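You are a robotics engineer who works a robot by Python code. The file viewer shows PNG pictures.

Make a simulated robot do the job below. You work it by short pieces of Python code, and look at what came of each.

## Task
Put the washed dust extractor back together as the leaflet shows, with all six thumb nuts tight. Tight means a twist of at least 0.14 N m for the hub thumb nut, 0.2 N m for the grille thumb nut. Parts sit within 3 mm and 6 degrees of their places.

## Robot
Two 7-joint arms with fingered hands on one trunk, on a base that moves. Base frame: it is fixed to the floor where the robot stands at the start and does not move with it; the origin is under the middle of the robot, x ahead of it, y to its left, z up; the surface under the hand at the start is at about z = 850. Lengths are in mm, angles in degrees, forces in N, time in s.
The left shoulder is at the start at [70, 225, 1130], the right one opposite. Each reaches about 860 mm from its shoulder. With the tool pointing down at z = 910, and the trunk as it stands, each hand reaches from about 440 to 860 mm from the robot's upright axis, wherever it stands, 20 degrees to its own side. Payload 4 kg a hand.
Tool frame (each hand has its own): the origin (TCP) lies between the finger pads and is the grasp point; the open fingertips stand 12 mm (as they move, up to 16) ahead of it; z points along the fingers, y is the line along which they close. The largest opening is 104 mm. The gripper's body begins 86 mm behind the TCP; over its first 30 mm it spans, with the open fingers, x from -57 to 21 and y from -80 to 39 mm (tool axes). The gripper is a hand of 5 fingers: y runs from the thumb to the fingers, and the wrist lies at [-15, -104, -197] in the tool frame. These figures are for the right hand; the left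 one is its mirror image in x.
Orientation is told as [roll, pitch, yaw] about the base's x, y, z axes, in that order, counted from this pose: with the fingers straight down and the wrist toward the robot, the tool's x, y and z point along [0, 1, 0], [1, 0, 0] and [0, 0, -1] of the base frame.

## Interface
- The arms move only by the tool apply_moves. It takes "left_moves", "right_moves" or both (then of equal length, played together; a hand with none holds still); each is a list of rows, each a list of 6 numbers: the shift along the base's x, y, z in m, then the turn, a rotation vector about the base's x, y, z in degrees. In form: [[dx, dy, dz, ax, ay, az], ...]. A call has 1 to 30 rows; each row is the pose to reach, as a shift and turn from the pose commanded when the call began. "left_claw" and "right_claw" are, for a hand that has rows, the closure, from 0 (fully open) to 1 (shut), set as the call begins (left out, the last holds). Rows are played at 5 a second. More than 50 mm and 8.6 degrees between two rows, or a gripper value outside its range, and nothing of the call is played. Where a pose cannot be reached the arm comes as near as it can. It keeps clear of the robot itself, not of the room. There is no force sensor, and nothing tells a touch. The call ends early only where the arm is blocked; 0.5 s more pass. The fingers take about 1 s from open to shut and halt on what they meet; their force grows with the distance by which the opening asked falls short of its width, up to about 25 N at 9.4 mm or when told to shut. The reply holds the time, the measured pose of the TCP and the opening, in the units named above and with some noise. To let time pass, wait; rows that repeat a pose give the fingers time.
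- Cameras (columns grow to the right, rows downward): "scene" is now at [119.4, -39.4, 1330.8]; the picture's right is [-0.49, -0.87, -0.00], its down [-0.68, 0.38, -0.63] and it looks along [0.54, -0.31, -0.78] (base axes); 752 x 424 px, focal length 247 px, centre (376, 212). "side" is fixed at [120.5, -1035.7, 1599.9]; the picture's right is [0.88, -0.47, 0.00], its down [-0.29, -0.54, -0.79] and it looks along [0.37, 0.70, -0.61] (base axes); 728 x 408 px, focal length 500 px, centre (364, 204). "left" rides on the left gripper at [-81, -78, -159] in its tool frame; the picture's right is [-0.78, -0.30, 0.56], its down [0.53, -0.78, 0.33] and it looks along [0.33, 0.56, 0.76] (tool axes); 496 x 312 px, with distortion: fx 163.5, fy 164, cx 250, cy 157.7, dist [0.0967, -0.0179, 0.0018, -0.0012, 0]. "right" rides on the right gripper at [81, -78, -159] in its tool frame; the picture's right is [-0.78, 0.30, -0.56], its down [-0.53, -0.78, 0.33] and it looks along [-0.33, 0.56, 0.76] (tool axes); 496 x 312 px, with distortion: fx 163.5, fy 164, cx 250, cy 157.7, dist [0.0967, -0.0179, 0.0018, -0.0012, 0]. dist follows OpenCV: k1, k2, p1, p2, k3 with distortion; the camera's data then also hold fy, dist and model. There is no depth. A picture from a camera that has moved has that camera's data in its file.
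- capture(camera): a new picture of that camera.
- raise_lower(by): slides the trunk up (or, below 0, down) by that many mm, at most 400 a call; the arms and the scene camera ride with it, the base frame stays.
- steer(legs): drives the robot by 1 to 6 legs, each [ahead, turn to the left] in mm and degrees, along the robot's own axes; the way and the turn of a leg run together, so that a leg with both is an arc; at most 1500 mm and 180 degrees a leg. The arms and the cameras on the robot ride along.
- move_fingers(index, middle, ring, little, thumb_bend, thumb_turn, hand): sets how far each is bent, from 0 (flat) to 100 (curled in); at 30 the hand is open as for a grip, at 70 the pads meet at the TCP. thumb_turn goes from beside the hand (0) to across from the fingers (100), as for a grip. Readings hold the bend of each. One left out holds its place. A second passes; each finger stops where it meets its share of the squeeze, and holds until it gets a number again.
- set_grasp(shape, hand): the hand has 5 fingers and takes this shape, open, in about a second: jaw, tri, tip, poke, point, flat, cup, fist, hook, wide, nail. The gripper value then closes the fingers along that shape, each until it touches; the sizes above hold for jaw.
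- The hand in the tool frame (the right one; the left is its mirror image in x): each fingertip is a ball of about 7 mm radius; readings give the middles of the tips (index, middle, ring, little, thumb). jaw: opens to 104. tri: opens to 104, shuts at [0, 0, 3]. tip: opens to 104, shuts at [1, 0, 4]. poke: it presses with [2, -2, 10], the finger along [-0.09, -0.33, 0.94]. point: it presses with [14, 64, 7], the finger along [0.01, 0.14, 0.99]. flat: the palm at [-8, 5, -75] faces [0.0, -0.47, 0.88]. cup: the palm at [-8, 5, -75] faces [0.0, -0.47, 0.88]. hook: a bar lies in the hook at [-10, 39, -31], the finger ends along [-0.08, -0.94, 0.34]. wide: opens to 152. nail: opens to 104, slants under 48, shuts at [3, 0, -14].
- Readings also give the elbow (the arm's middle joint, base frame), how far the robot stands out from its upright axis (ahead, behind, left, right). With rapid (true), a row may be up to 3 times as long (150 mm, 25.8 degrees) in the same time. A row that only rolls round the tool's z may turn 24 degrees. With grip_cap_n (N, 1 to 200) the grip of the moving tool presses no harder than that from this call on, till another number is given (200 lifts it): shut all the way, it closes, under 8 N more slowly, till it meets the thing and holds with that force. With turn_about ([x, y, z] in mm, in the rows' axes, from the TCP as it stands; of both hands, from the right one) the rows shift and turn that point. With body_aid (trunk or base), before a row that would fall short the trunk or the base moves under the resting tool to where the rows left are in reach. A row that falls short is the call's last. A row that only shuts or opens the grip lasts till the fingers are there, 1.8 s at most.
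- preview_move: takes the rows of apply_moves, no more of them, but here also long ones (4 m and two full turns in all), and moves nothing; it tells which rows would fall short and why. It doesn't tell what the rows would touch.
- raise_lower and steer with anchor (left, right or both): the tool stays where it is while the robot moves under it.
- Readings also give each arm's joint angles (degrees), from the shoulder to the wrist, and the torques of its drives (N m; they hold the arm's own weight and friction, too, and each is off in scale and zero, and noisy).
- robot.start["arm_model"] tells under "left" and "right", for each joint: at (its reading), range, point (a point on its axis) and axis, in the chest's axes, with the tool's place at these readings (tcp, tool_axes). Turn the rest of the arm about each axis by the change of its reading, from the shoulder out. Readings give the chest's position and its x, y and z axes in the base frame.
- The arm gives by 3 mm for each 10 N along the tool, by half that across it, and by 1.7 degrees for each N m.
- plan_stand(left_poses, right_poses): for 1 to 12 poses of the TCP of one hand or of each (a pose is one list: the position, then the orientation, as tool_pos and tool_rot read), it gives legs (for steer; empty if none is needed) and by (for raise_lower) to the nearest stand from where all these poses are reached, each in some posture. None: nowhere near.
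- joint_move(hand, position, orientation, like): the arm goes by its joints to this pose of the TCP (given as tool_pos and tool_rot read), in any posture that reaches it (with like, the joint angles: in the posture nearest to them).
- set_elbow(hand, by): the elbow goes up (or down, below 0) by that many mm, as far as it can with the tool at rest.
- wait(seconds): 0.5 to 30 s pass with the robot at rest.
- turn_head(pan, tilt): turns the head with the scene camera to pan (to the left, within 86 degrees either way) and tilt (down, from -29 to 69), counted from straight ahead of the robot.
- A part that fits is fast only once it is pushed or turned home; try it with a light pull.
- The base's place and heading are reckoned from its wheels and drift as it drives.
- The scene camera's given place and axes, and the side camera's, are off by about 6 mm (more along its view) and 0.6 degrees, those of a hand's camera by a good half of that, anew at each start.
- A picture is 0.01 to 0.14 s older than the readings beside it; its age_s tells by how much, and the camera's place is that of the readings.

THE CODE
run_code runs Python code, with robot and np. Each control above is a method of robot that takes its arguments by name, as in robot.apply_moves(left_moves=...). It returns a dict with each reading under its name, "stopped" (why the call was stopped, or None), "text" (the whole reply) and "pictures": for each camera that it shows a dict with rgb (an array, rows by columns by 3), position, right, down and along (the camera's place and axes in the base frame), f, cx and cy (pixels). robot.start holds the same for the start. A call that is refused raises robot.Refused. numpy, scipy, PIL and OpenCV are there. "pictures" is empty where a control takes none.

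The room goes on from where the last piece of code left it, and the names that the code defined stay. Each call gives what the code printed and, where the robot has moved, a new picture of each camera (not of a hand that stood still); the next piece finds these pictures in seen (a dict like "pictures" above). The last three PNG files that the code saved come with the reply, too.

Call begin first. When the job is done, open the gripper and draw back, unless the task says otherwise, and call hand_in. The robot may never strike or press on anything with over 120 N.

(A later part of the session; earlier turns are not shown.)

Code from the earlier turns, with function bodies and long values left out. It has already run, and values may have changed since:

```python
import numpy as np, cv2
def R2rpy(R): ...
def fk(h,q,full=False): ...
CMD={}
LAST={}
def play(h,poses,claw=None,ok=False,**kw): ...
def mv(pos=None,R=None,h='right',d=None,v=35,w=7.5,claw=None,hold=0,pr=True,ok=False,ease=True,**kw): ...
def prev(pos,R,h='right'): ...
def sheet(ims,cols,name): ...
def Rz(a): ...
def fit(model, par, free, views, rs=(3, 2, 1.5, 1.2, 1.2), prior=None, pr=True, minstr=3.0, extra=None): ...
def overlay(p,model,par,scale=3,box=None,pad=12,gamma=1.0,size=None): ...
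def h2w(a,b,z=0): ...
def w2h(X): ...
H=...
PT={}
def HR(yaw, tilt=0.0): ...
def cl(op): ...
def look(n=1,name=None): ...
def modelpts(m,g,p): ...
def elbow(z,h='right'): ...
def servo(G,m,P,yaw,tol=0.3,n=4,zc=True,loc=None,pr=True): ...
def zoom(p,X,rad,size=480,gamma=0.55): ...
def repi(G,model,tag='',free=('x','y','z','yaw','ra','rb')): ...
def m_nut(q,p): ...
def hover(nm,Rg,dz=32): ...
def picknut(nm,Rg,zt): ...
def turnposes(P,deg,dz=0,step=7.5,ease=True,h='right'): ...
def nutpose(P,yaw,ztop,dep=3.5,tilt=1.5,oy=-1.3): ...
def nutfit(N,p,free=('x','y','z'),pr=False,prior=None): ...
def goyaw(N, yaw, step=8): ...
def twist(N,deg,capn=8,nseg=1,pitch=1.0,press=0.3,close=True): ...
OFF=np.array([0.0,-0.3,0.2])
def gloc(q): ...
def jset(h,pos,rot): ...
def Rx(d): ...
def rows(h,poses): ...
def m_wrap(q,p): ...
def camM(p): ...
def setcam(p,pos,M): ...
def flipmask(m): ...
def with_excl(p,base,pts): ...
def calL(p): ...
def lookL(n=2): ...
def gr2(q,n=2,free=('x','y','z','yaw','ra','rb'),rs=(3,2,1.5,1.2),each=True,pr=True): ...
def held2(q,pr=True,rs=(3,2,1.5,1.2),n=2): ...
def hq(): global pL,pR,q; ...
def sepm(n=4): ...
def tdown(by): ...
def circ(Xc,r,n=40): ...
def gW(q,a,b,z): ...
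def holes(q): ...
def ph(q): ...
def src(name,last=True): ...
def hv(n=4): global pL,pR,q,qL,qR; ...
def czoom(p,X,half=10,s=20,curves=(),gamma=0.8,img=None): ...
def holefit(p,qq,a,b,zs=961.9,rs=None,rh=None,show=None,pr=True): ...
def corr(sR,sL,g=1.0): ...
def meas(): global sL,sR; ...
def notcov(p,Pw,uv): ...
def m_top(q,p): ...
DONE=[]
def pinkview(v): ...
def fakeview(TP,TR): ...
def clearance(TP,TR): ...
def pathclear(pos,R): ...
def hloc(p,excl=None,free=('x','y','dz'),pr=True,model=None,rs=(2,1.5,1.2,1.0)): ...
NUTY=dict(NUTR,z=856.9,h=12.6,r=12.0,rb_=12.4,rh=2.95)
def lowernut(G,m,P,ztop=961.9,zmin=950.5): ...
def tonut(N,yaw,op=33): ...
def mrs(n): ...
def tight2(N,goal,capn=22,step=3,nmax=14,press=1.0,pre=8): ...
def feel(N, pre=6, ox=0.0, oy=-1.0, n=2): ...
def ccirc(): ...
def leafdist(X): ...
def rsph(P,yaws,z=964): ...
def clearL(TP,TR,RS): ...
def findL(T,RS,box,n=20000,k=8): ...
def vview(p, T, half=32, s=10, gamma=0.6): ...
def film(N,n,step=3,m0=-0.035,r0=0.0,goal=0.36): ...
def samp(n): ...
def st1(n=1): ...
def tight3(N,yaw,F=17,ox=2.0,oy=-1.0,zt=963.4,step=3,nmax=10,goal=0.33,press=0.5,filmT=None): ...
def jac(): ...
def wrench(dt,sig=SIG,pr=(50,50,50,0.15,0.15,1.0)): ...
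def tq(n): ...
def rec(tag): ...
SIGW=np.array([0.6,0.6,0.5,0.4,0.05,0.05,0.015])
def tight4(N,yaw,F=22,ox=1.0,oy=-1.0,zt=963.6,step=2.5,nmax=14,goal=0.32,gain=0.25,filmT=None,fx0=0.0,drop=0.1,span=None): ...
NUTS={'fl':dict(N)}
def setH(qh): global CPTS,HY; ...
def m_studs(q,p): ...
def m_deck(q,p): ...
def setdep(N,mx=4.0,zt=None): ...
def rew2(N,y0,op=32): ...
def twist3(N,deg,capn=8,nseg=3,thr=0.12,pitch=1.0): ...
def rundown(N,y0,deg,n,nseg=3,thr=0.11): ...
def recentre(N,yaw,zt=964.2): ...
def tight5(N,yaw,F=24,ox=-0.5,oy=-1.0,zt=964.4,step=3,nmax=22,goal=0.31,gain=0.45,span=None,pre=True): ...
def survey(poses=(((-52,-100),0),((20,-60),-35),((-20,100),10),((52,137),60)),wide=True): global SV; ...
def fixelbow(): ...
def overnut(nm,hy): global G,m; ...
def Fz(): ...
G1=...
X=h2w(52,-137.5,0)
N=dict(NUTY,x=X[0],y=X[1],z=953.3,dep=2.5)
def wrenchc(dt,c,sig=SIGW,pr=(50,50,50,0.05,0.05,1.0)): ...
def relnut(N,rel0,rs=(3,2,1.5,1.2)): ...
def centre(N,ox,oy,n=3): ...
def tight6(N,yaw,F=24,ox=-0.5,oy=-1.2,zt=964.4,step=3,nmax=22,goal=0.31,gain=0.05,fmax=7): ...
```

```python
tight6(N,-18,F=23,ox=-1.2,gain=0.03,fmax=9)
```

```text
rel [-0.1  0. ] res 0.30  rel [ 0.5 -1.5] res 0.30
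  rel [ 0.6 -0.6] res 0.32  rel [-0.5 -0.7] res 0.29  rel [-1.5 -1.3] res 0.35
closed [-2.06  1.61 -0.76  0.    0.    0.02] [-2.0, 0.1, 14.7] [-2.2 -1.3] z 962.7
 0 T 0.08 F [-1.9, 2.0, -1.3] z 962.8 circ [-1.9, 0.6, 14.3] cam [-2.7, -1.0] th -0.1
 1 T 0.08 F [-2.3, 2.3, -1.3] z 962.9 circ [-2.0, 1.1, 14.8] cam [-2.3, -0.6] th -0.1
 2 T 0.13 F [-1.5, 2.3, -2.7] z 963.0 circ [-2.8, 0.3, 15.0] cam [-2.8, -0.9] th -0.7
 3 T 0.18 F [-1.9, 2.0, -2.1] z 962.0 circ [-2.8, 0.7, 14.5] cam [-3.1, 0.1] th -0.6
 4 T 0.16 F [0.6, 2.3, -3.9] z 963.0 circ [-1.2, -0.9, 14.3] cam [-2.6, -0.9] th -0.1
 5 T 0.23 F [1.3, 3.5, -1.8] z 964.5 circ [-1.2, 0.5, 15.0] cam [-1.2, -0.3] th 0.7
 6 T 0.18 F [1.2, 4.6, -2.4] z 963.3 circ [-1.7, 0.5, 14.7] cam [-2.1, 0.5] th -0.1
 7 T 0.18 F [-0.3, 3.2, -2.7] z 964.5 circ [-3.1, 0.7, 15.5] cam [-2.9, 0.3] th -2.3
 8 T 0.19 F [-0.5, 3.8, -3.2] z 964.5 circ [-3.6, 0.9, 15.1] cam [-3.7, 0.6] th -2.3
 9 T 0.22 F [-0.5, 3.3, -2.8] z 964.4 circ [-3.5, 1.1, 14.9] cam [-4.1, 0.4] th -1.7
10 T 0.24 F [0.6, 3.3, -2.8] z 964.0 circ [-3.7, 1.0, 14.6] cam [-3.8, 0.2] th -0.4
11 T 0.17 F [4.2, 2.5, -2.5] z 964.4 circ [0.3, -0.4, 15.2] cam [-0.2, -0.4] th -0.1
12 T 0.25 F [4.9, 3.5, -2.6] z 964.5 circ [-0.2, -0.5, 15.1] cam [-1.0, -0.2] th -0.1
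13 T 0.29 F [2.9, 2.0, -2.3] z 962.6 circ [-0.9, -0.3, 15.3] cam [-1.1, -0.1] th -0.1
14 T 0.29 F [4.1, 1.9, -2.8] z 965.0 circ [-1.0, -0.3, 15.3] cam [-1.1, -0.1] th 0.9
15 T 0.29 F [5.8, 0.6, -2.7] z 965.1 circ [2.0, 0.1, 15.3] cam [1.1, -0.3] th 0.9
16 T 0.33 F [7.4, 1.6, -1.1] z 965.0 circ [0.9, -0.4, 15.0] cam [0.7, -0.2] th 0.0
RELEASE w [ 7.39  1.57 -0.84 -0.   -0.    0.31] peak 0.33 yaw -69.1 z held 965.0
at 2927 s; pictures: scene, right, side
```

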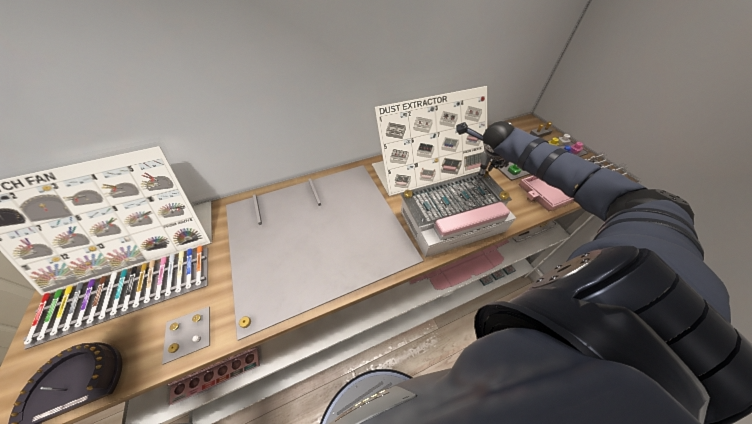

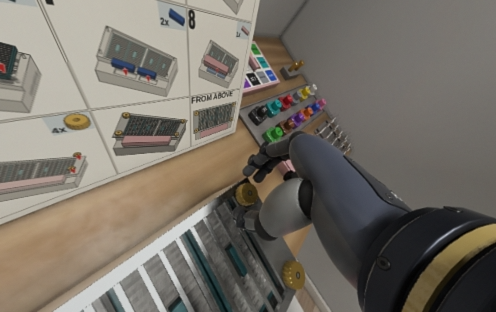

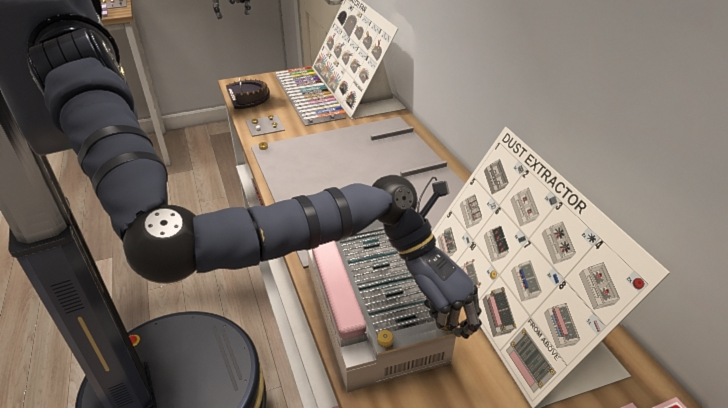

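```python
DONE.append('fr'); NUTS['fr']=dict(N); OFF[:]=[0,-0.1,0]
mv(d=(0,0,10),v=6,pr=False); mv(d=(0,0,45),v=20,pr=False); elbow(1140)
qh=survey(poses=(((20,-90),-20),((10,0),10),((52,137),50))); setH(qh); print(LAST['right_joint angles'])
sheet([overlay(v,m_top,dict(H,dz=0),size=590,gamma=0.8) for v in SV],3,'a.png')
```

```text
elbow [120.5, -511.6, 1138.5] r pos [ 476.  -647.  1020.6] rot [0.1, -1.4, -69.0] dev [ 0.96 -0.6  -0.66] [ 0.13 -0.06  0.  ] open 36.6 q [12, 59, 6, 88, 24, -87, 60] 
moved [0.26 0.38 0.23] total [-3.16  9.03 -1.7 ] dz 0.93 n 311 res 0.19
[24.9, 55.9, -12.8, 91.6, 82.9, -76.7, -41.0]
at 2936 s; pictures: scene, right, side, a.png
```

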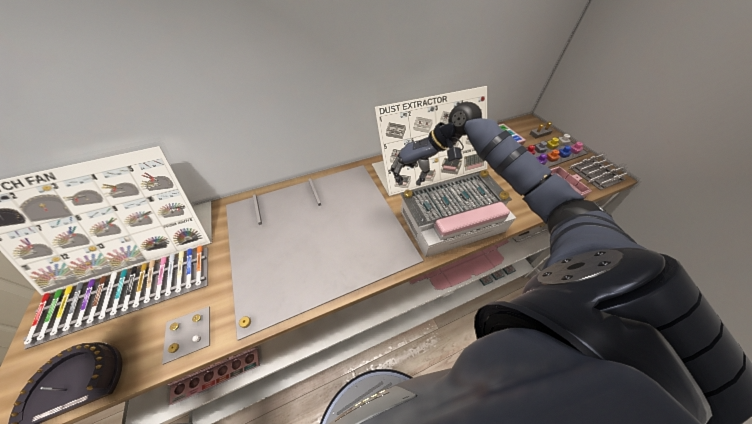

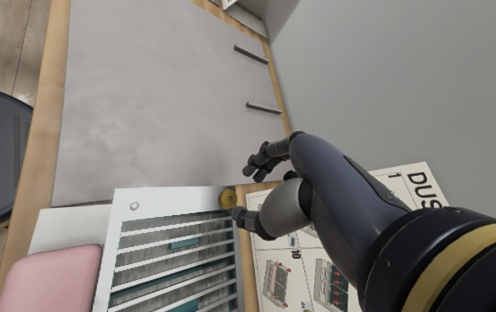

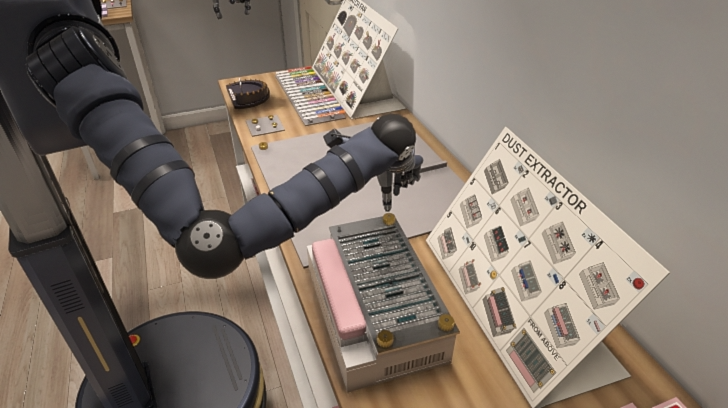

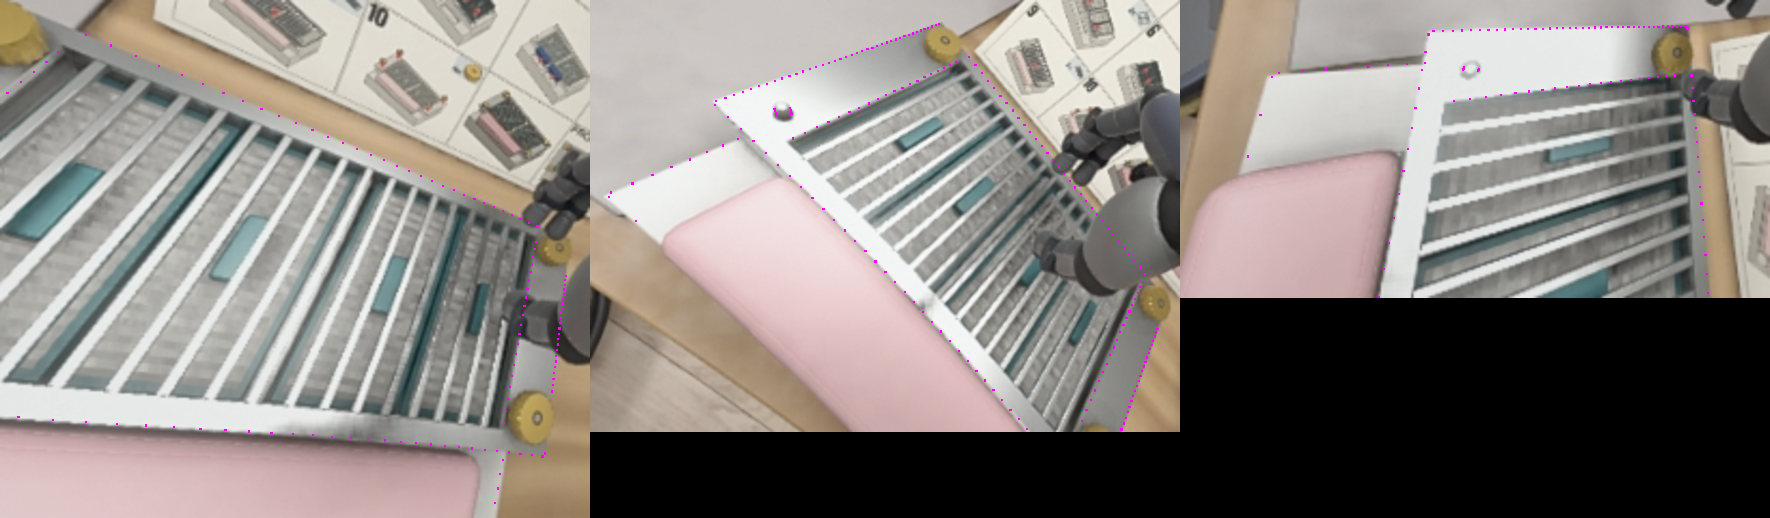

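```python
mv((520,-220,1030),HR(30,1.5),v=35,pr=False); jset('right',(520,-220,1020),(0,-1.5,30))
mv((480,20,1000),HR(30,1.5),v=35,pr=False); mv((430,164,930),HR(30,1.5),v=30)
q2,p=hover('y1',HR(30,1.5)); PT['y1'].update(x=q2['x'],y=q2['y'])
G,m,p,p0=picknut('y1',HR(30,1.5),8.3)
mv(d=(0,0,60),v=25,pr=False); Rh=CMD['right'][1]
mv((490,-100,1020),Rh,v=30,pr=False); mv((470,-300,1025),Rz(-20)@Rh,v=30); print(LAST['right_elbow'])
S_=overnut('nl',0)
```

```text
None [520.3, -220.3, 1020.5] [0.2, -1.3, 30.0] [27.4, 44.5, -23.8, 114.9, 51.5, -76.7, 7.4] [0.3, 0.4, 1301.6]
 r pos [430.2 164.9 929.6] rot [0.1, -1.4, 29.9] dev [ 0.2  0.9 -0.4] [ 0.04  0.14 -0.1 ] open 36.6 q [36, -2, -69, 96, 7, -82, 45] 
 r pos [431.3 163.9 894.8] rot [0.1, -1.4, 29.9] dev [ 0.72 -0.73  1.07] [ 0.04  0.14 -0.1 ] open 36.6 q [37, 0, -74, 93, 7, -76, 49] 
x=431.14(0.11) y=165.06(0.11) n 51 res 0.16
x=430.36(0.11) y=164.27(0.11) n 50 res 0.13
rel [-0.61 -2.36  3.27]
dev [ 0.46 -0.09  0.37] [431.78 164.68 870.39]
 r pos [430.5 163.9 871.4] rot [0.3, -1.2, 30.1] dev [-0.82 -0.87  1.37] [0.11 0.41 0.11] open 15.1 q [35, -1, -74, 89, 6, -73, 50] 
[[8.9, 10.8, 4.4], [-9.0, 13.9, 3.5], [-24.8, -7.2, -63.5], [-36.6, -6.5, -68.5], [0.2, -18.8, 3.3]]
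x=430.25(0.16) y=162.45(0.15) n 29 res 0.10
{'x': np.float64(-0.56), 'y': np.float64(-2.06), 'z': np.float64(-13.71), 'yaw': 0}
x=-0.22(0.46) y=-2.02(0.28) z=-13.71(0.38) ra=1.24(1.51) rb=0.08(1.85) n 30 res 0.08
 r pos [ 470.6 -300.5 1025.5] rot [0.2, -1.4, 9.9] dev [ 0.6 -0.5  0.5] [ 0.18  0.13 -0.09] open 15.8 q [29, 75, -39, 126, 50, -60, 41] 
[129.5, -538.4, 1223.4]
 r pos [ 420.6 -354.2 1011. ] rot [0.2, -1.2, -0.1] dev [-1.9   0.96 -0.71] [-0.    0.02 -0.05] open 15.8 q [18, 92, -41, 132, 42, -48, 61] 
x=-0.09(0.44) y=-2.32(0.32) z=-13.72(0.30) ra=1.72(1.55) rb=1.57(1.42) n 30 res 0.21
hloc [-0.16, -0.89, -0.06] dyaw 0.00 n 70 res 0.18
 r pos [ 422.6 -353.4  981.6] rot [0.1, -1.2, -0.1] dev [0.07 1.44 0.88] [-0.1   0.02 -0.05] open 15.8 q [16, 89, -43, 129, 36, -46, 63] 
hloc [-0.05, -1.23, -0.19] dyaw 0.00 n 56 res 0.14
[-51.83 136.46 966.84] [-30.04   1.55   1.63]
at 2960 s; pictures: scene, right, side, a.png
```

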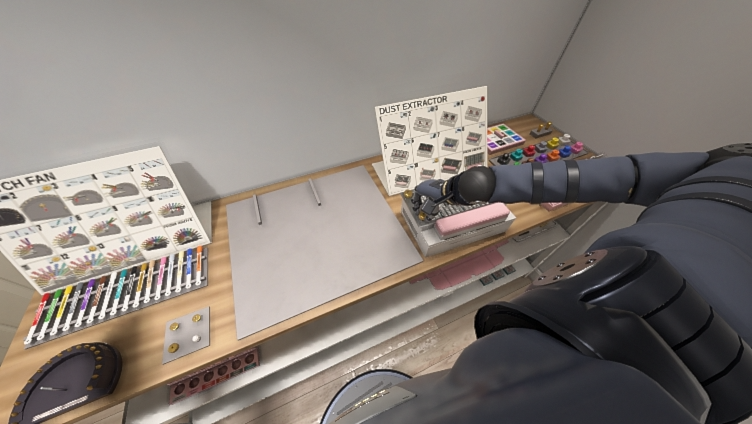

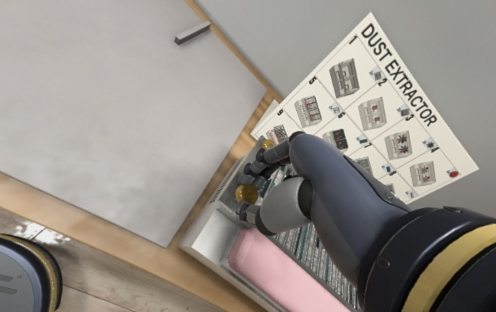

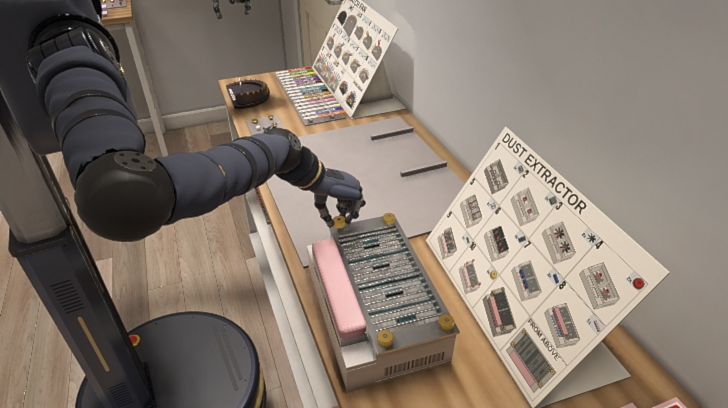

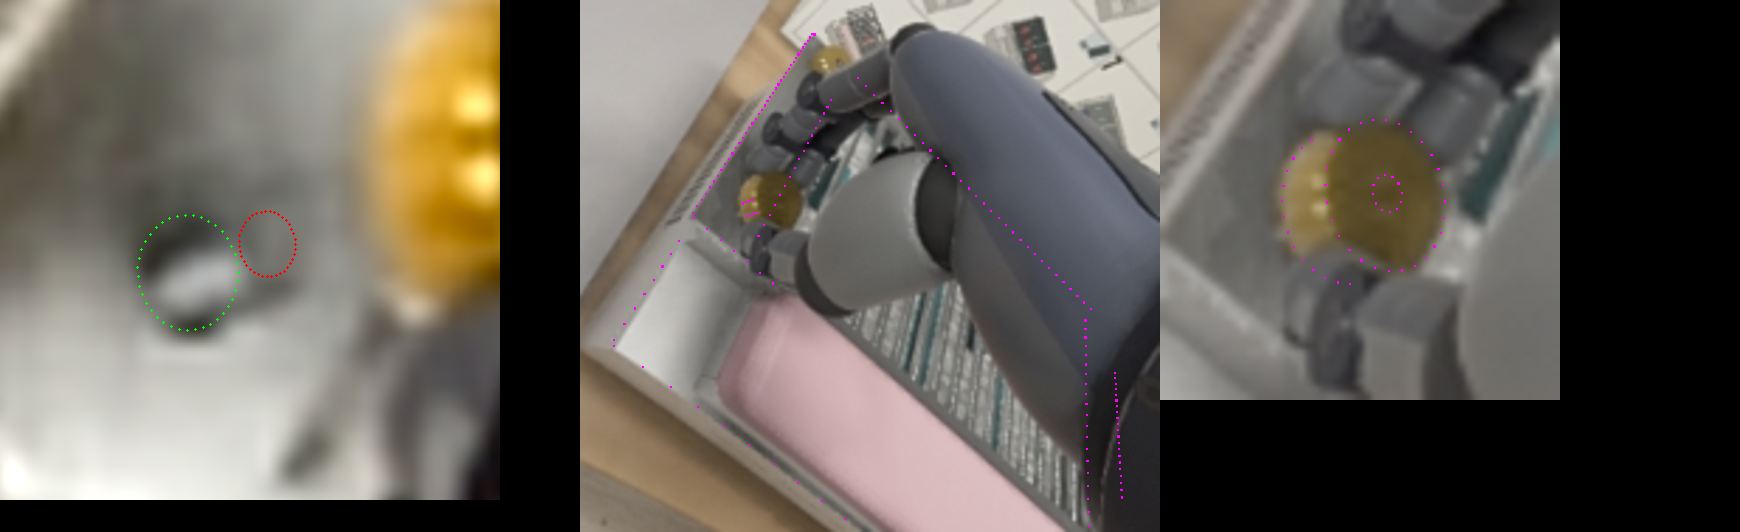

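```python
S2=h2w(-52.3,136.6,0)
p=servo(G,m,(S2[0],S2[1],964.5),None,tol=0.35,n=5); B0=tq(4)
def down(n=12):
    global p,G1,X
    for k in range(n):
        mv(d=(0,0,-1.3),v=1.5,pr=False); p,G1,X,dev=repi(G,m_nut,free=('x','y','ra','rb')); w=Fz(); print('   F',w[:3])
        if w[2]>1.8 or X[2]<952: break
down()
```

```text
servo err [-0.44, 0.22, -2.34] yaw 0.00 tilt [1.55, 1.63]
 servo err [0.32, -0.09, -0.95] yaw 0.00 tilt [1.58, 1.51]
 servo err [0.21, -0.03, 0.81] yaw 0.00 tilt [1.55, 1.66]
 servo err [-0.88, 0.51, -0.41] yaw 0.00 tilt [1.5, 1.61]
 servo err [0.12, -0.28, 0.12] yaw 0.00 tilt [1.58, 1.64]
 [-52.58, 137.48, 963.07] [-30.06   3.29   1.2 ] dev [ 0.38 -0.53 -0.18] inhand [-0.5, -2.0, -13.7] res 0.18 open 15.8
   F [0.16 0.52 0.68]
 [-52.65, 136.46, 961.69] [-30.08   2.6   -0.2 ] dev [ 0.11 -1.07 -0.26] inhand [-0.2, -2.3, -13.7] res 0.20 open 15.9
   F [ 0.43 -0.34  0.7 ]
 [-53.01, 136.0, 960.16] [-30.01   3.05   0.89] dev [-0.35 -1.8  -0.49] inhand [-0.4, -2.0, -13.7] res 0.12 open 15.7
   F [0.16 0.21 0.44]
 [-52.68, 136.43, 958.93] [-30.01   2.65   1.34] dev [ 0.07 -1.39 -0.42] inhand [-0.4, -2.1, -13.7] res 0.17 open 15.7
   F [0.43 0.31 0.44]
 [-52.67, 136.5, 957.9] [-30.04   2.4    1.71] dev [ 0.04 -1.34 -0.15] inhand [-0.4, -2.0, -13.7] res 0.13 open 15.7
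   F [-0.06 -1.83 -2.45]
 [-52.89, 136.33, 956.67] [-30.06   2.18   1.84] dev [-0.17 -1.32 -0.07] inhand [-0.3, -2.2, -13.7] res 0.10 open 15.7
   F [ 0.42 -0.76 -0.6 ]
 [-52.68, 136.5, 955.48] [-30.05   2.01   2.52] dev [ 0.06 -1.31  0.03] inhand [-0.4, -2.1, -13.7] res 0.09 open 15.7
   F [0.35 0.24 0.38]
 [-52.62, 136.03, 953.82] [-30.06   1.98   1.58] dev [-0.03 -1.5  -0.34] inhand [-0.2, -2.3, -13.7] res 0.08 open 15.7
   F [ 1.06 -1.19 -0.57]
 [-52.58, 135.94, 953.28] [-30.06   2.31   1.16] dev [-0.02 -1.6   0.42] inhand [-0.2, -2.3, -13.7] res 0.09 open 15.7
   F [ 0.92 -0.73 -0.53]
 [-52.53, 135.73, 952.49] [-29.89   2.58   2.25] dev [-0.12 -1.94  0.94] inhand [-0.2, -2.2, -13.7] res 0.09 open 15.6
   F [ 1.4  -0.76  2.  ]
at 2974 s; pictures: scene, right, side
```

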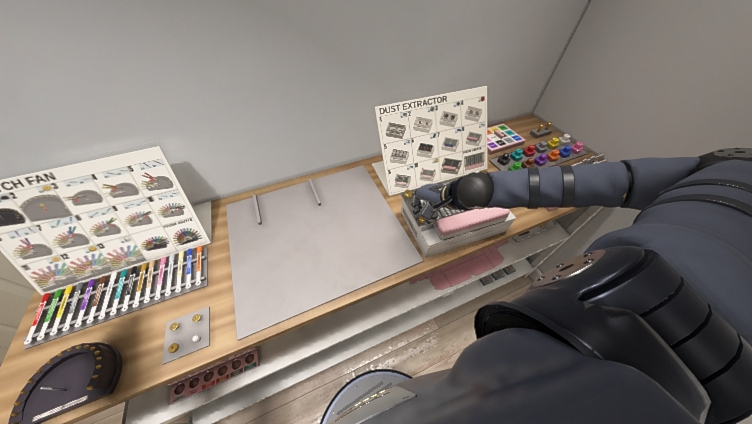

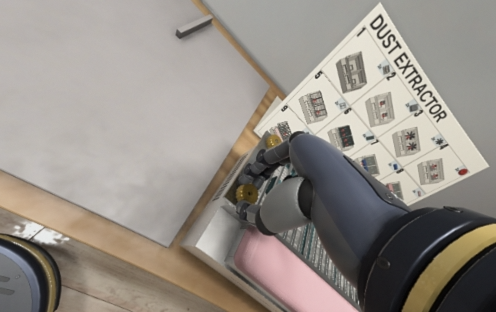

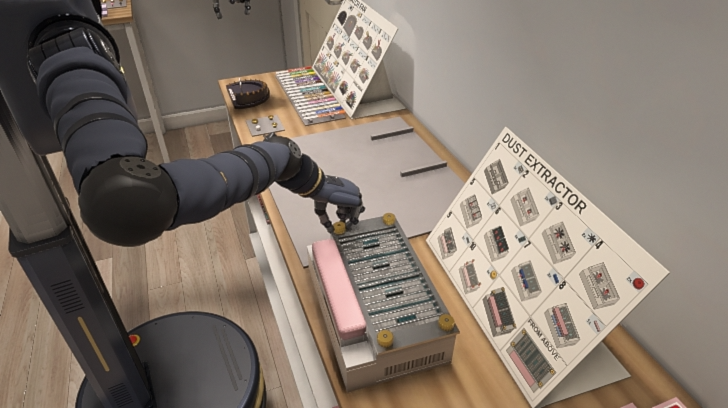

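```python
X=h2w(-52.3,136.3,0); N=dict(NUTY,x=X[0],y=X[1],z=953.3,dep=2.5); OFF[:]=[0,-1.2,-0.1]
twist(N,-40,close=False,nseg=2,press=0.3)
mv(claw=cl(32),pr=False,hold=1); setdep(N); mv(d=(0,0,1.0)); 
for y in (15,-55,-65,-75,-85):
    c,R=nutpose((N['x'],N['y']),y,N['z']+N['h'],3); print(y,prev(c,R)[:130].replace('\n','|'))
print(LAST['right_elbow'])
```

```text
Mr [-0.01, 0.02, 0.04] op [15.0, 16.3, 16.3] drz [0.3, 0.4] dev [ 0.37 -0.28  0.25] q [20, 71, -43, 131, 24, -88, 94]
 r pos [ 423.3 -355.9  964.5] rot [0.2, -1.3, -39.7] dev [ 0.37 -0.48 -1.35] [-0.06 -0.06  0.35] open 32.0 q [20, 71, -43, 131, 24, -88, 94] 
15 every row is in reach|right fingertips at the last pose, as now bent (base frame): [[442.0, -341.0, 963.0], [446.0, -358.0, 964.0]
-55 every row is in reach|right fingertips at the last pose, as now bent (base frame): [[442.0, -371.0, 963.0], [428.0, -381.0, 964.0]
-65 every row is in reach|right fingertips at the last pose, as now bent (base frame): [[439.0, -375.0, 963.0], [424.0, -382.0, 964.0]
-75 every row is in reach|right fingertips at the last pose, as now bent (base frame): [[436.0, -378.0, 963.0], [420.0, -382.0, 964.0]
-85 every row is in reach|right fingertips at the last pose, as now bent (base frame): [[432.0, -380.0, 963.0], [415.0, -381.0, 964.0]
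[124.6, -530.9, 1191.0]
at 2978 s; pictures: scene, right, side
```

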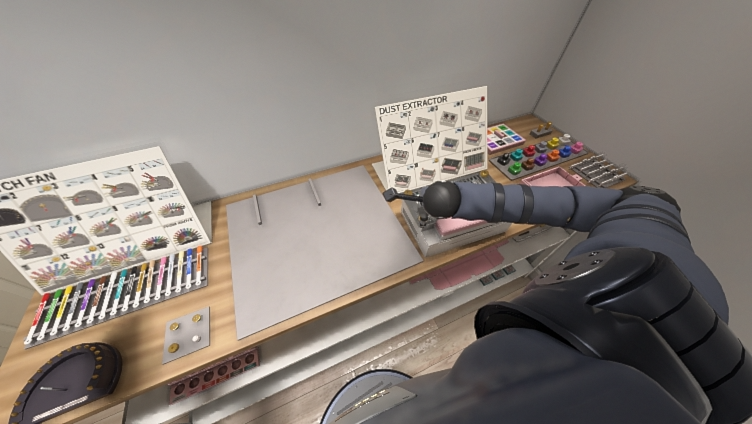

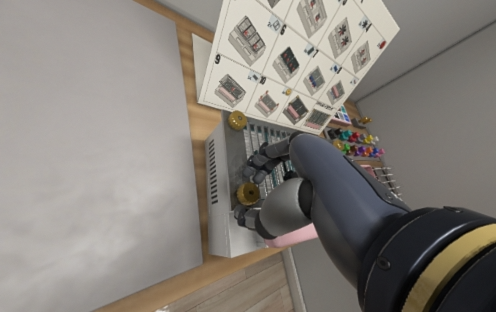

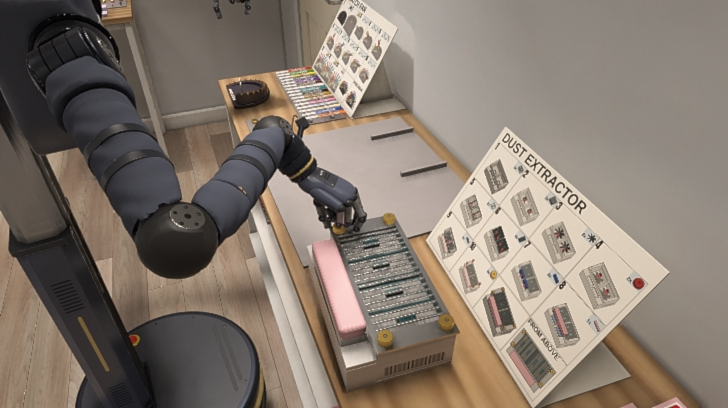

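```python
elbow(1150); ZT=964.8
hit=rundown(N,12,-75,8,nseg=3); print(LAST['right_joint angles'],LAST['chest position'])
```

```text
elbow [108.4, -514.8, 1149.1] r pos [ 423.6 -356.   964.6] rot [0.2, -1.2, -39.8] dev [ 0.67 -0.58 -1.25] [0.01 0.01 0.25] open 32.0 q [7, 63, -27, 131, 20, -92, 86] 
nut [-53.0, 136.9, 953.9] res 0.26 OFF [-0.3 -0.8 -0.1]  Mr [-0.08, 0.02, 0.02, 0.03] z [964.4, 966.1, 965.4] [[8.2, 11.1], [-8.4, 13.9], [-0.9, -18.7]]
nut [-53.3, 137.2, 954.7] res 0.26 OFF [-0.4 -0.4  0. ]  Mr [0.03, -0.03, 0.02, -0.02] z [964.3, 966.1, 966.6] [[8.5, 13.4], [-8.5, 13.9], [-1.2, -19.1]]
nut [-53.5, 137.1, 954.1] res 0.27 OFF [-0.3 -0.1  0.2]  Mr [-0.03, 0.03, -0.01, 0.02] z [965.6, 965.6, 965.4] [[8.9, 13.0], [-10.0, 14.5], [0.6, -19.7]]
nut [-53.3, 137.1, 954.3] res 0.24 OFF [-0.4  0.1  0.2]  Mr [0.03, 0.06, -0.01, -0.03] z [965.1, 964.8, 965.1] [[9.1, 14.6], [-8.9, 13.6], [0.7, -18.1]]
nut [-53.5, 137.5, 954.3] res 0.28 OFF [-0.6  0.3  0.1]  Mr [-0.03, -0.05, 0.04, 0.05] z [965.0, 965.4, 965.4] [[8.3, 12.7], [-9.4, 14.6], [-1.5, -18.9]]
nut [-53.6, 137.4, 954.2] res 0.35 OFF [-0.4  0.3 -0. ]  Mr [0.04, 0.03, 0.01, 0.02] z [965.0, 964.5, 964.6] [[9.7, 12.2], [-9.2, 14.2], [-0.1, -19.1]]
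nut [-53.2, 137.2, 953.5] res 0.25 OFF [-0.3  0.2  0. ]  Mr [0.01, 0.0, -0.04, 0.04] z [965.3, 965.3, 965.3] [[8.8, 12.8], [-9.5, 14.0], [-1.0, -18.1]]
nut [-53.3, 137.3, 953.9] res 0.24 OFF [-0.3  0.4  0. ]  Mr [-0.01, 0.04, -0.0, 0.03] z [964.1, 963.9, 963.8] [[9.4, 12.5], [-8.9, 14.5], [0.0, -17.5]]
[11.9, 49.1, -25.6, 126.4, 11.8, -113.3, 93.9] [1.0, 0.3, 1301.3]
at 3057 s; pictures: scene, right, side
```

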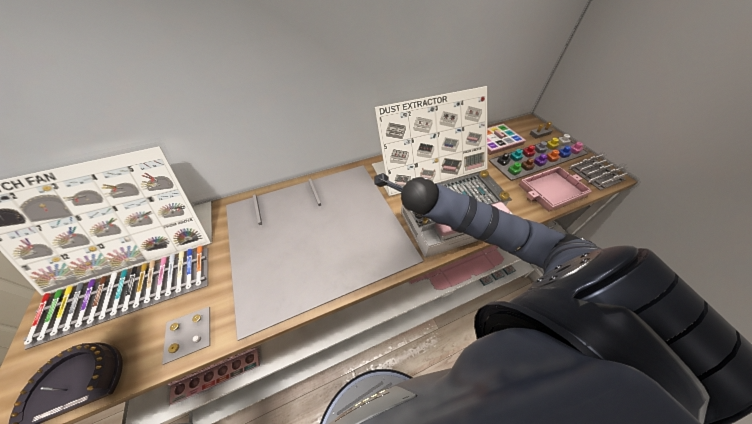

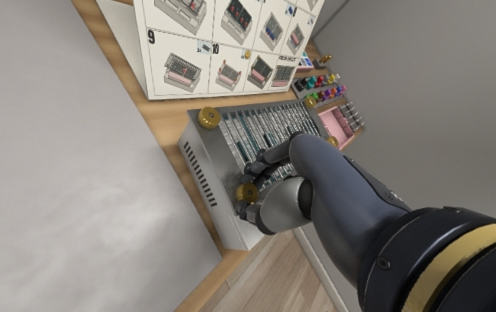

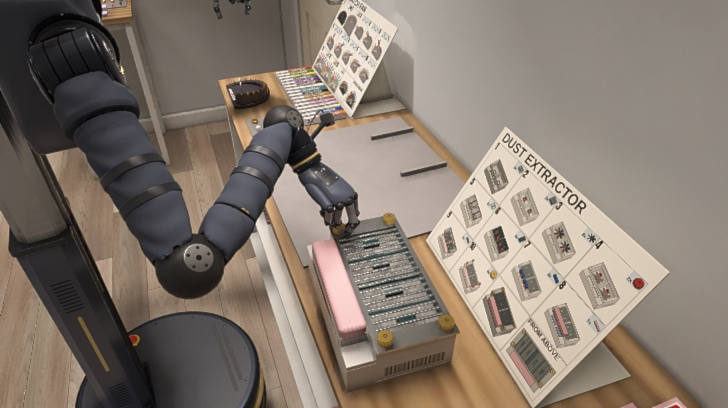

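```python
def nutviews(N,yaws,dz=22):
    mv(claw=cl(36),pr=False,hold=1); mv(d=(0,0,dz),v=8,pr=False); V=[]
    for y in yaws:
        c,R=nutpose((N['x'],N['y']),y,N['z']+N['h'],3); c[2]=CMD['right'][0][2]; mv(c,R,pr=False); p=look(3); V.append(hloc(p,modelpts(m_nut,N,p),pr=False))
    return V
V=nutviews(N,(-55,-10,40,85))
qn=nutfit(N,V,prior=dict(x=2,y=2,z=2),pr=True); print('nl',w2h((qn['x'],qn['y'],qn['z'])))
X=h2w(52,136.6,0); qf=nutfit(dict(N,x=X[0],y=X[1],z=950.4),V,prior=dict(x=2,y=2,z=2),pr=True); print('fl',w2h((qf['x'],qf['y'],qf['z'])))
sheet([overlay(v,m_nut,qn,size=420,gamma=0.7,pad=10) for v in V]+[zoom(v,(qn['x'],qn['y'],960),17,size=420,gamma=0.7) for v in V],4,'a.png')
```

```text
x=420.04(0.08) y=-357.17(0.07) z=952.65(0.14) n 194 res 0.28
nl [-53.18 136.51 952.65]
x=523.14(0.24) y=-377.71(0.27) z=948.71(0.39) n 92 res 0.29
fl [ 51.94 135.59 948.71]
at 3067 s; pictures: scene, right, side, a.png
```

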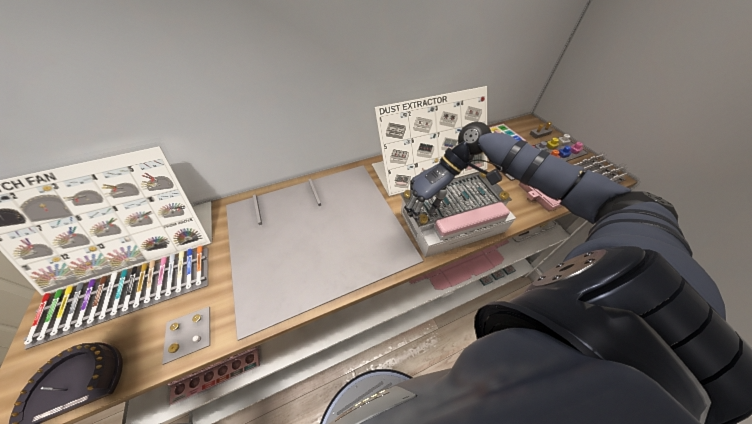

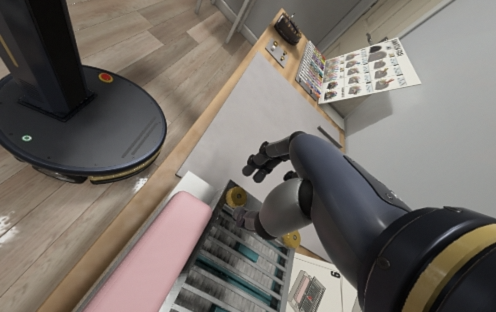

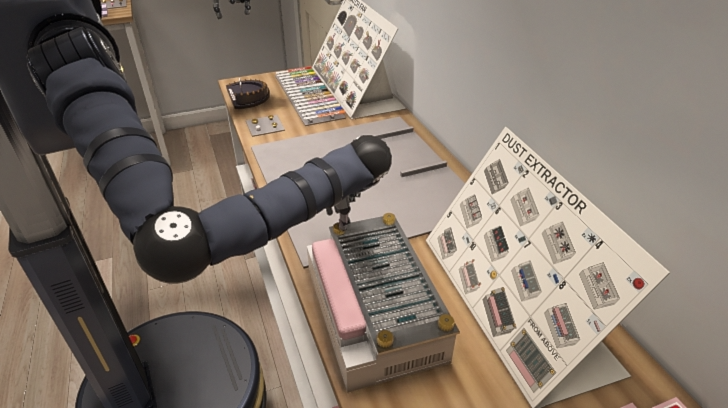

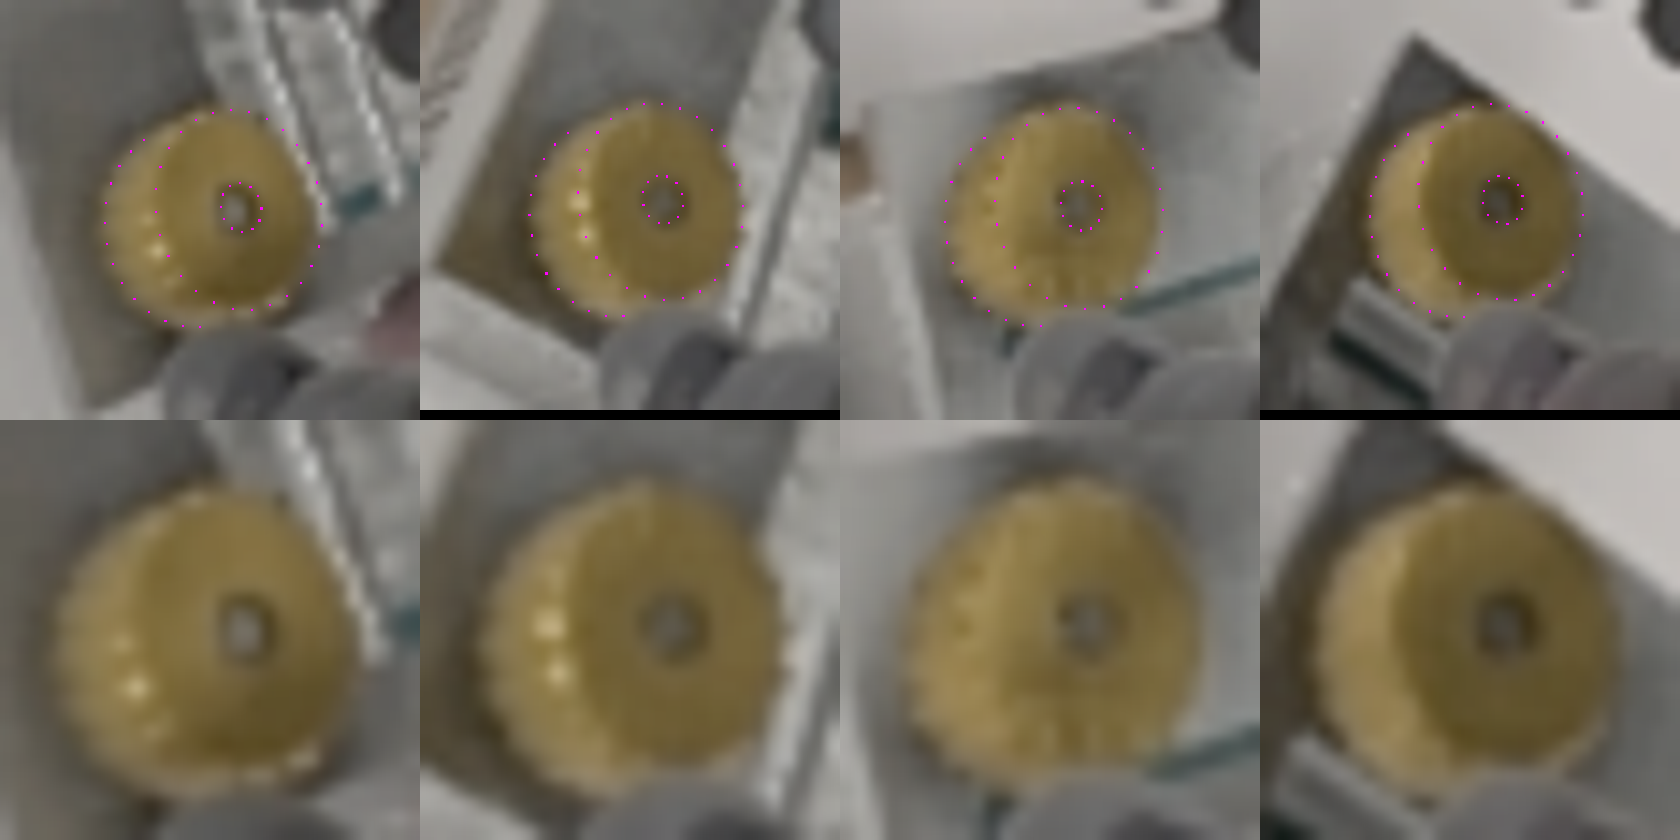

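```python
N.update(x=qn['x'],y=qn['y'],z=952.2)
def tonut(N,yaw,op=33):
    setdep(N); c,R=nutpose((N['x'],N['y']),yaw,N['z']+N['h'],N['dep'])
    if CMD['right'][0][2]<990: mv((None,None,992),pr=False,v=12)
    mv(c+[0,0,27],R,claw=cl(op),pr=False,v=25); mv(c+[0,0,8],R,v=8,pr=False); mv(c,R,v=4,pr=False)
tonut(N,12,32)
hit=twist3(N,-75,thr=0.11)
if not hit: hit=rundown(N,12,-75,9,nseg=3); print(LAST['right_joint angles'],LAST['chest position'])
```

```text
Mr [0.03, 0.04, 0.04, 0.06] z [963.1, 963.0, 963.9] [[9.0, 14.4], [-9.0, 13.1], [0.1, -18.5]]
nut [-53.5, 137.6, 953.4] res 0.29 OFF [-0.2  0.6 -0.2]  Mr [-0.01, 0.0, -0.01, 0.04] z [963.9, 963.5, 963.7] [[9.4, 11.4], [-8.2, 13.1], [0.3, -19.0]]
nut [-53.3, 136.8, 952.7] res 0.29 OFF [-0.2  0.6 -0.4]  Mr [0.06, 0.01, 0.04, 0.05] z [964.3, 964.3, 965.1] [[8.2, 12.3], [-8.3, 14.4], [-0.1, -18.4]]
nut [-53.3, 137.2, 953.0] res 0.26 OFF [-0.2  0.5 -0.3]  Mr [-0.04, -0.05, 0.01, 0.02] z [966.1, 964.5, 964.6] [[8.9, 12.2], [-9.3, 13.0], [-1.1, -20.3]]
nut [-53.4, 136.9, 952.6] res 0.29 OFF [-0.4  0.5 -0.3]  Mr [0.01, -0.07, -0.02, 0.05] z [963.9, 963.8, 963.7] [[10.1, 13.0], [-8.9, 14.3], [0.2, -19.0]]
nut [-53.5, 137.3, 952.9] res 0.24 OFF [-0.4  0.4 -0.3]  Mr [-0.06, 0.02, -0.02, 0.04] z [964.6, 964.8, 964.6] [[8.1, 13.9], [-9.4, 13.2], [0.7, -18.2]]
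nut [-53.5, 137.3, 952.6] res 0.25 OFF [-0.4  0.4 -0.3]  Mr [-0.05, -0.02, -0.01, 0.06] z [963.8, 964.0, 964.1] [[7.5, 12.5], [-9.3, 14.0], [-0.6, -19.5]]
nut [-53.9, 137.8, 953.0] res 0.30 OFF [-0.2  0.5 -0.4]  Mr [-0.02, 0.01, 0.15] z [965.0, 964.1] [[8.9, 12.5], [-8.9, 13.1], [-1.8, -18.2]]
HIT at yaw -37.8
[3.7, 62.6, -23.2, 131.0, 19.0, -90.1, 82.3] [0.4, -0.2, 1300.6]
at 3148 s; pictures: scene, right, side
```

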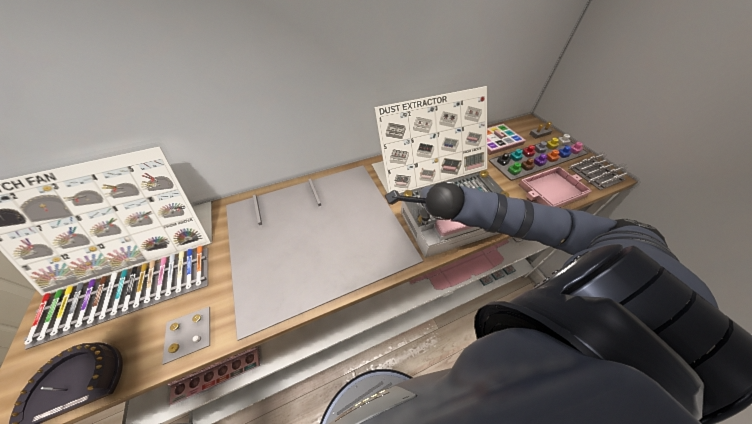

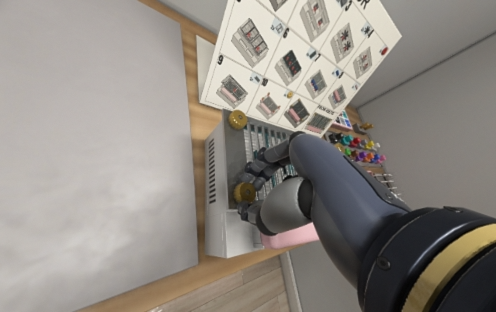

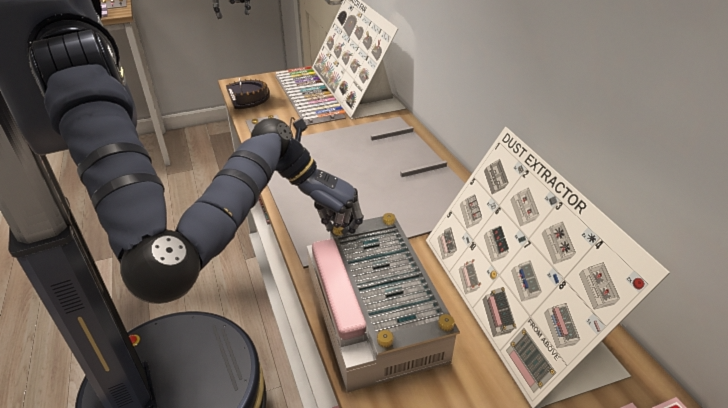

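```python
N['z']=950.4
tight6(N,8,F=23,ox=-1.2,gain=0.03,fmax=9,nmax=22)
```

```text
rel [-1.1 -0.8] res 0.29  rel [-0. -1.] res 0.25
  rel [-0.  -0.1] res 0.28  rel [-1.3 -0.3] res 0.26  rel [-0.3 -1.4] res 0.22
closed [-0.06  0.46  1.45  0.    0.    0.01] [-3.3, -2.3, 15.0] [-0.3 -0.6] z 963.4
 0 T -0.04 F [-4.0, 0.7, 0.0] z 962.8 circ [-4.0, -0.7, 13.3] cam [-3.7, 0.9] th 7.9
RELEASE w [-3.83 -2.77  0.83  0.    0.   -0.01] peak 0.00 yaw 5.1 z held 964.7
at 3172 s; pictures: scene, right, side
```

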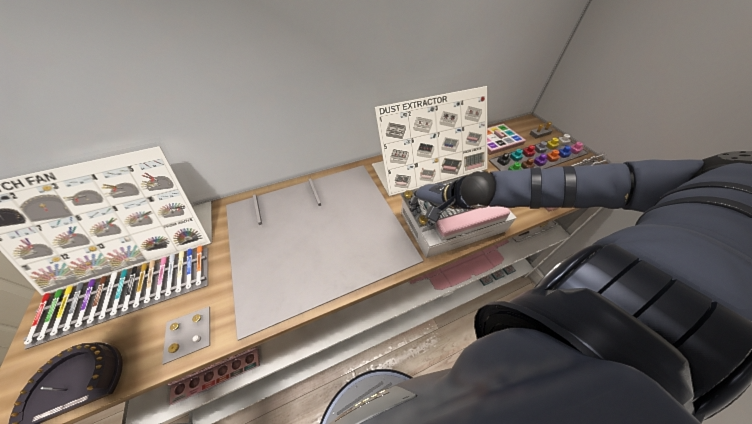

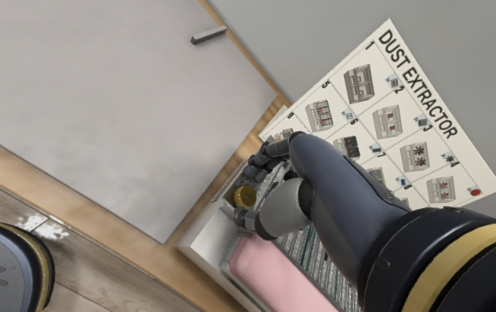

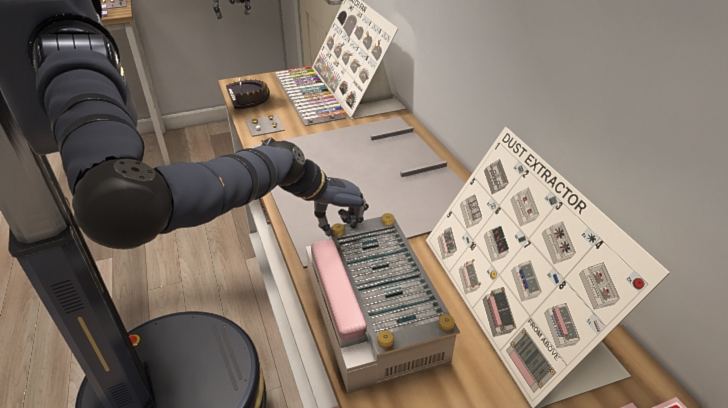

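```python
tight6(N,2,F=21,ox=0.3,gain=0.03,fmax=9,nmax=20)
```

```text
rel [-1.3 -3.7] res 0.25  rel [-1.2 -3.2] res 0.26
  rel [ 0.4 -0.3] res 0.29  rel [ 0.5 -0.4] res 0.26  rel [-1.  -1.2] res 0.27
closed [ 1.71  2.09 -0.99  0.    0.    0.05] [-0.8, -1.3, 16.2] [ 1.5 -1.2] z 963.1
 0 T 0.04 F [1.3, 0.7, -3.3] z 963.1 circ [-0.8, -1.3, 16.2] cam [1.3, -1.3] th -1.1
 1 T 0.09 F [1.2, 1.3, -3.2] z 963.3 circ [0.8, -1.7, 17.2] cam [1.3, -1.2] th -1.4
 2 T 0.04 F [-0.0, 1.3, -2.8] z 963.3 circ [-0.8, -2.1, 16.6] cam [1.4, -1.3] th -0.5
 3 T 0.11 F [-0.5, 2.1, -2.9] z 963.2 circ [-1.2, -2.5, 16.8] cam [0.5, -1.4] th -0.5
 4 T 0.13 F [-0.6, 2.0, -2.4] z 963.7 circ [-1.2, -2.5, 16.8] cam [0.1, -1.5] th 0.3
 5 T 0.11 F [-0.2, 1.4, -3.0] z 963.8 circ [-0.2, -2.3, 16.0] cam [-0.2, -1.3] th -1.0
 6 T 0.12 F [-0.4, 1.4, -2.7] z 963.8 circ [-1.2, -1.8, 16.2] cam [-0.6, -0.8] th -0.9
 7 T 0.18 F [-1.7, 1.2, -3.7] z 963.7 circ [-0.8, -1.9, 16.1] cam [-0.7, -0.6] th -0.9
 8 T 0.19 F [-0.8, 2.9, -2.9] z 963.8 circ [-0.8, -2.0, 16.2] cam [-0.9, -1.1] th -0.5
 9 T 0.21 F [0.7, 2.9, -2.6] z 963.7 circ [-0.8, -1.9, 16.1] cam [-0.8, -0.8] th 0.4
10 T 0.21 F [0.7, 3.4, -2.2] z 963.7 circ [-0.8, -1.6, 15.9] cam [-0.4, -1.0] th 0.4
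11 T 0.17 F [-0.8, 1.2, -2.2] z 963.4 circ [-0.5, -1.5, 15.9] cam [-0.4, -0.8] th 0.4
12 T 0.21 F [-2.6, 2.2, -2.3] z 964.3 circ [-1.5, -1.8, 15.7] cam [-1.0, -0.8] th 0.4
13 T 0.23 F [-3.5, 1.4, -2.4] z 964.2 circ [-2.6, -2.1, 16.3] cam [-1.8, -0.8] th -0.9
14 T 0.23 F [-3.4, 3.1, -3.3] z 964.2 circ [-1.8, -2.4, 16.1] cam [-1.9, -0.6] th -0.9
15 T 0.21 F [-2.4, 3.5, -2.2] z 964.1 circ [-1.5, -1.8, 16.6] cam [-1.6, -0.5] th -0.9
16 T 0.26 F [-3.2, 3.1, -2.5] z 963.7 circ [-2.1, -1.9, 16.5] cam [-2.2, -0.2] th -1.8
17 T 0.29 F [-1.4, 3.2, -2.5] z 963.7 circ [-1.9, -1.9, 16.5] cam [-2.5, -0.9] th -0.4
18 T 0.32 F [-0.7, 2.7, -2.4] z 963.8 circ [-1.2, -1.9, 16.3] cam [-1.7, -1.0] th -0.4
RELEASE w [-1.28  2.6  -2.32  0.    0.    0.29] peak 0.32 yaw -55.0 z held 963.9
at 3220 s; pictures: scene, right, side
```

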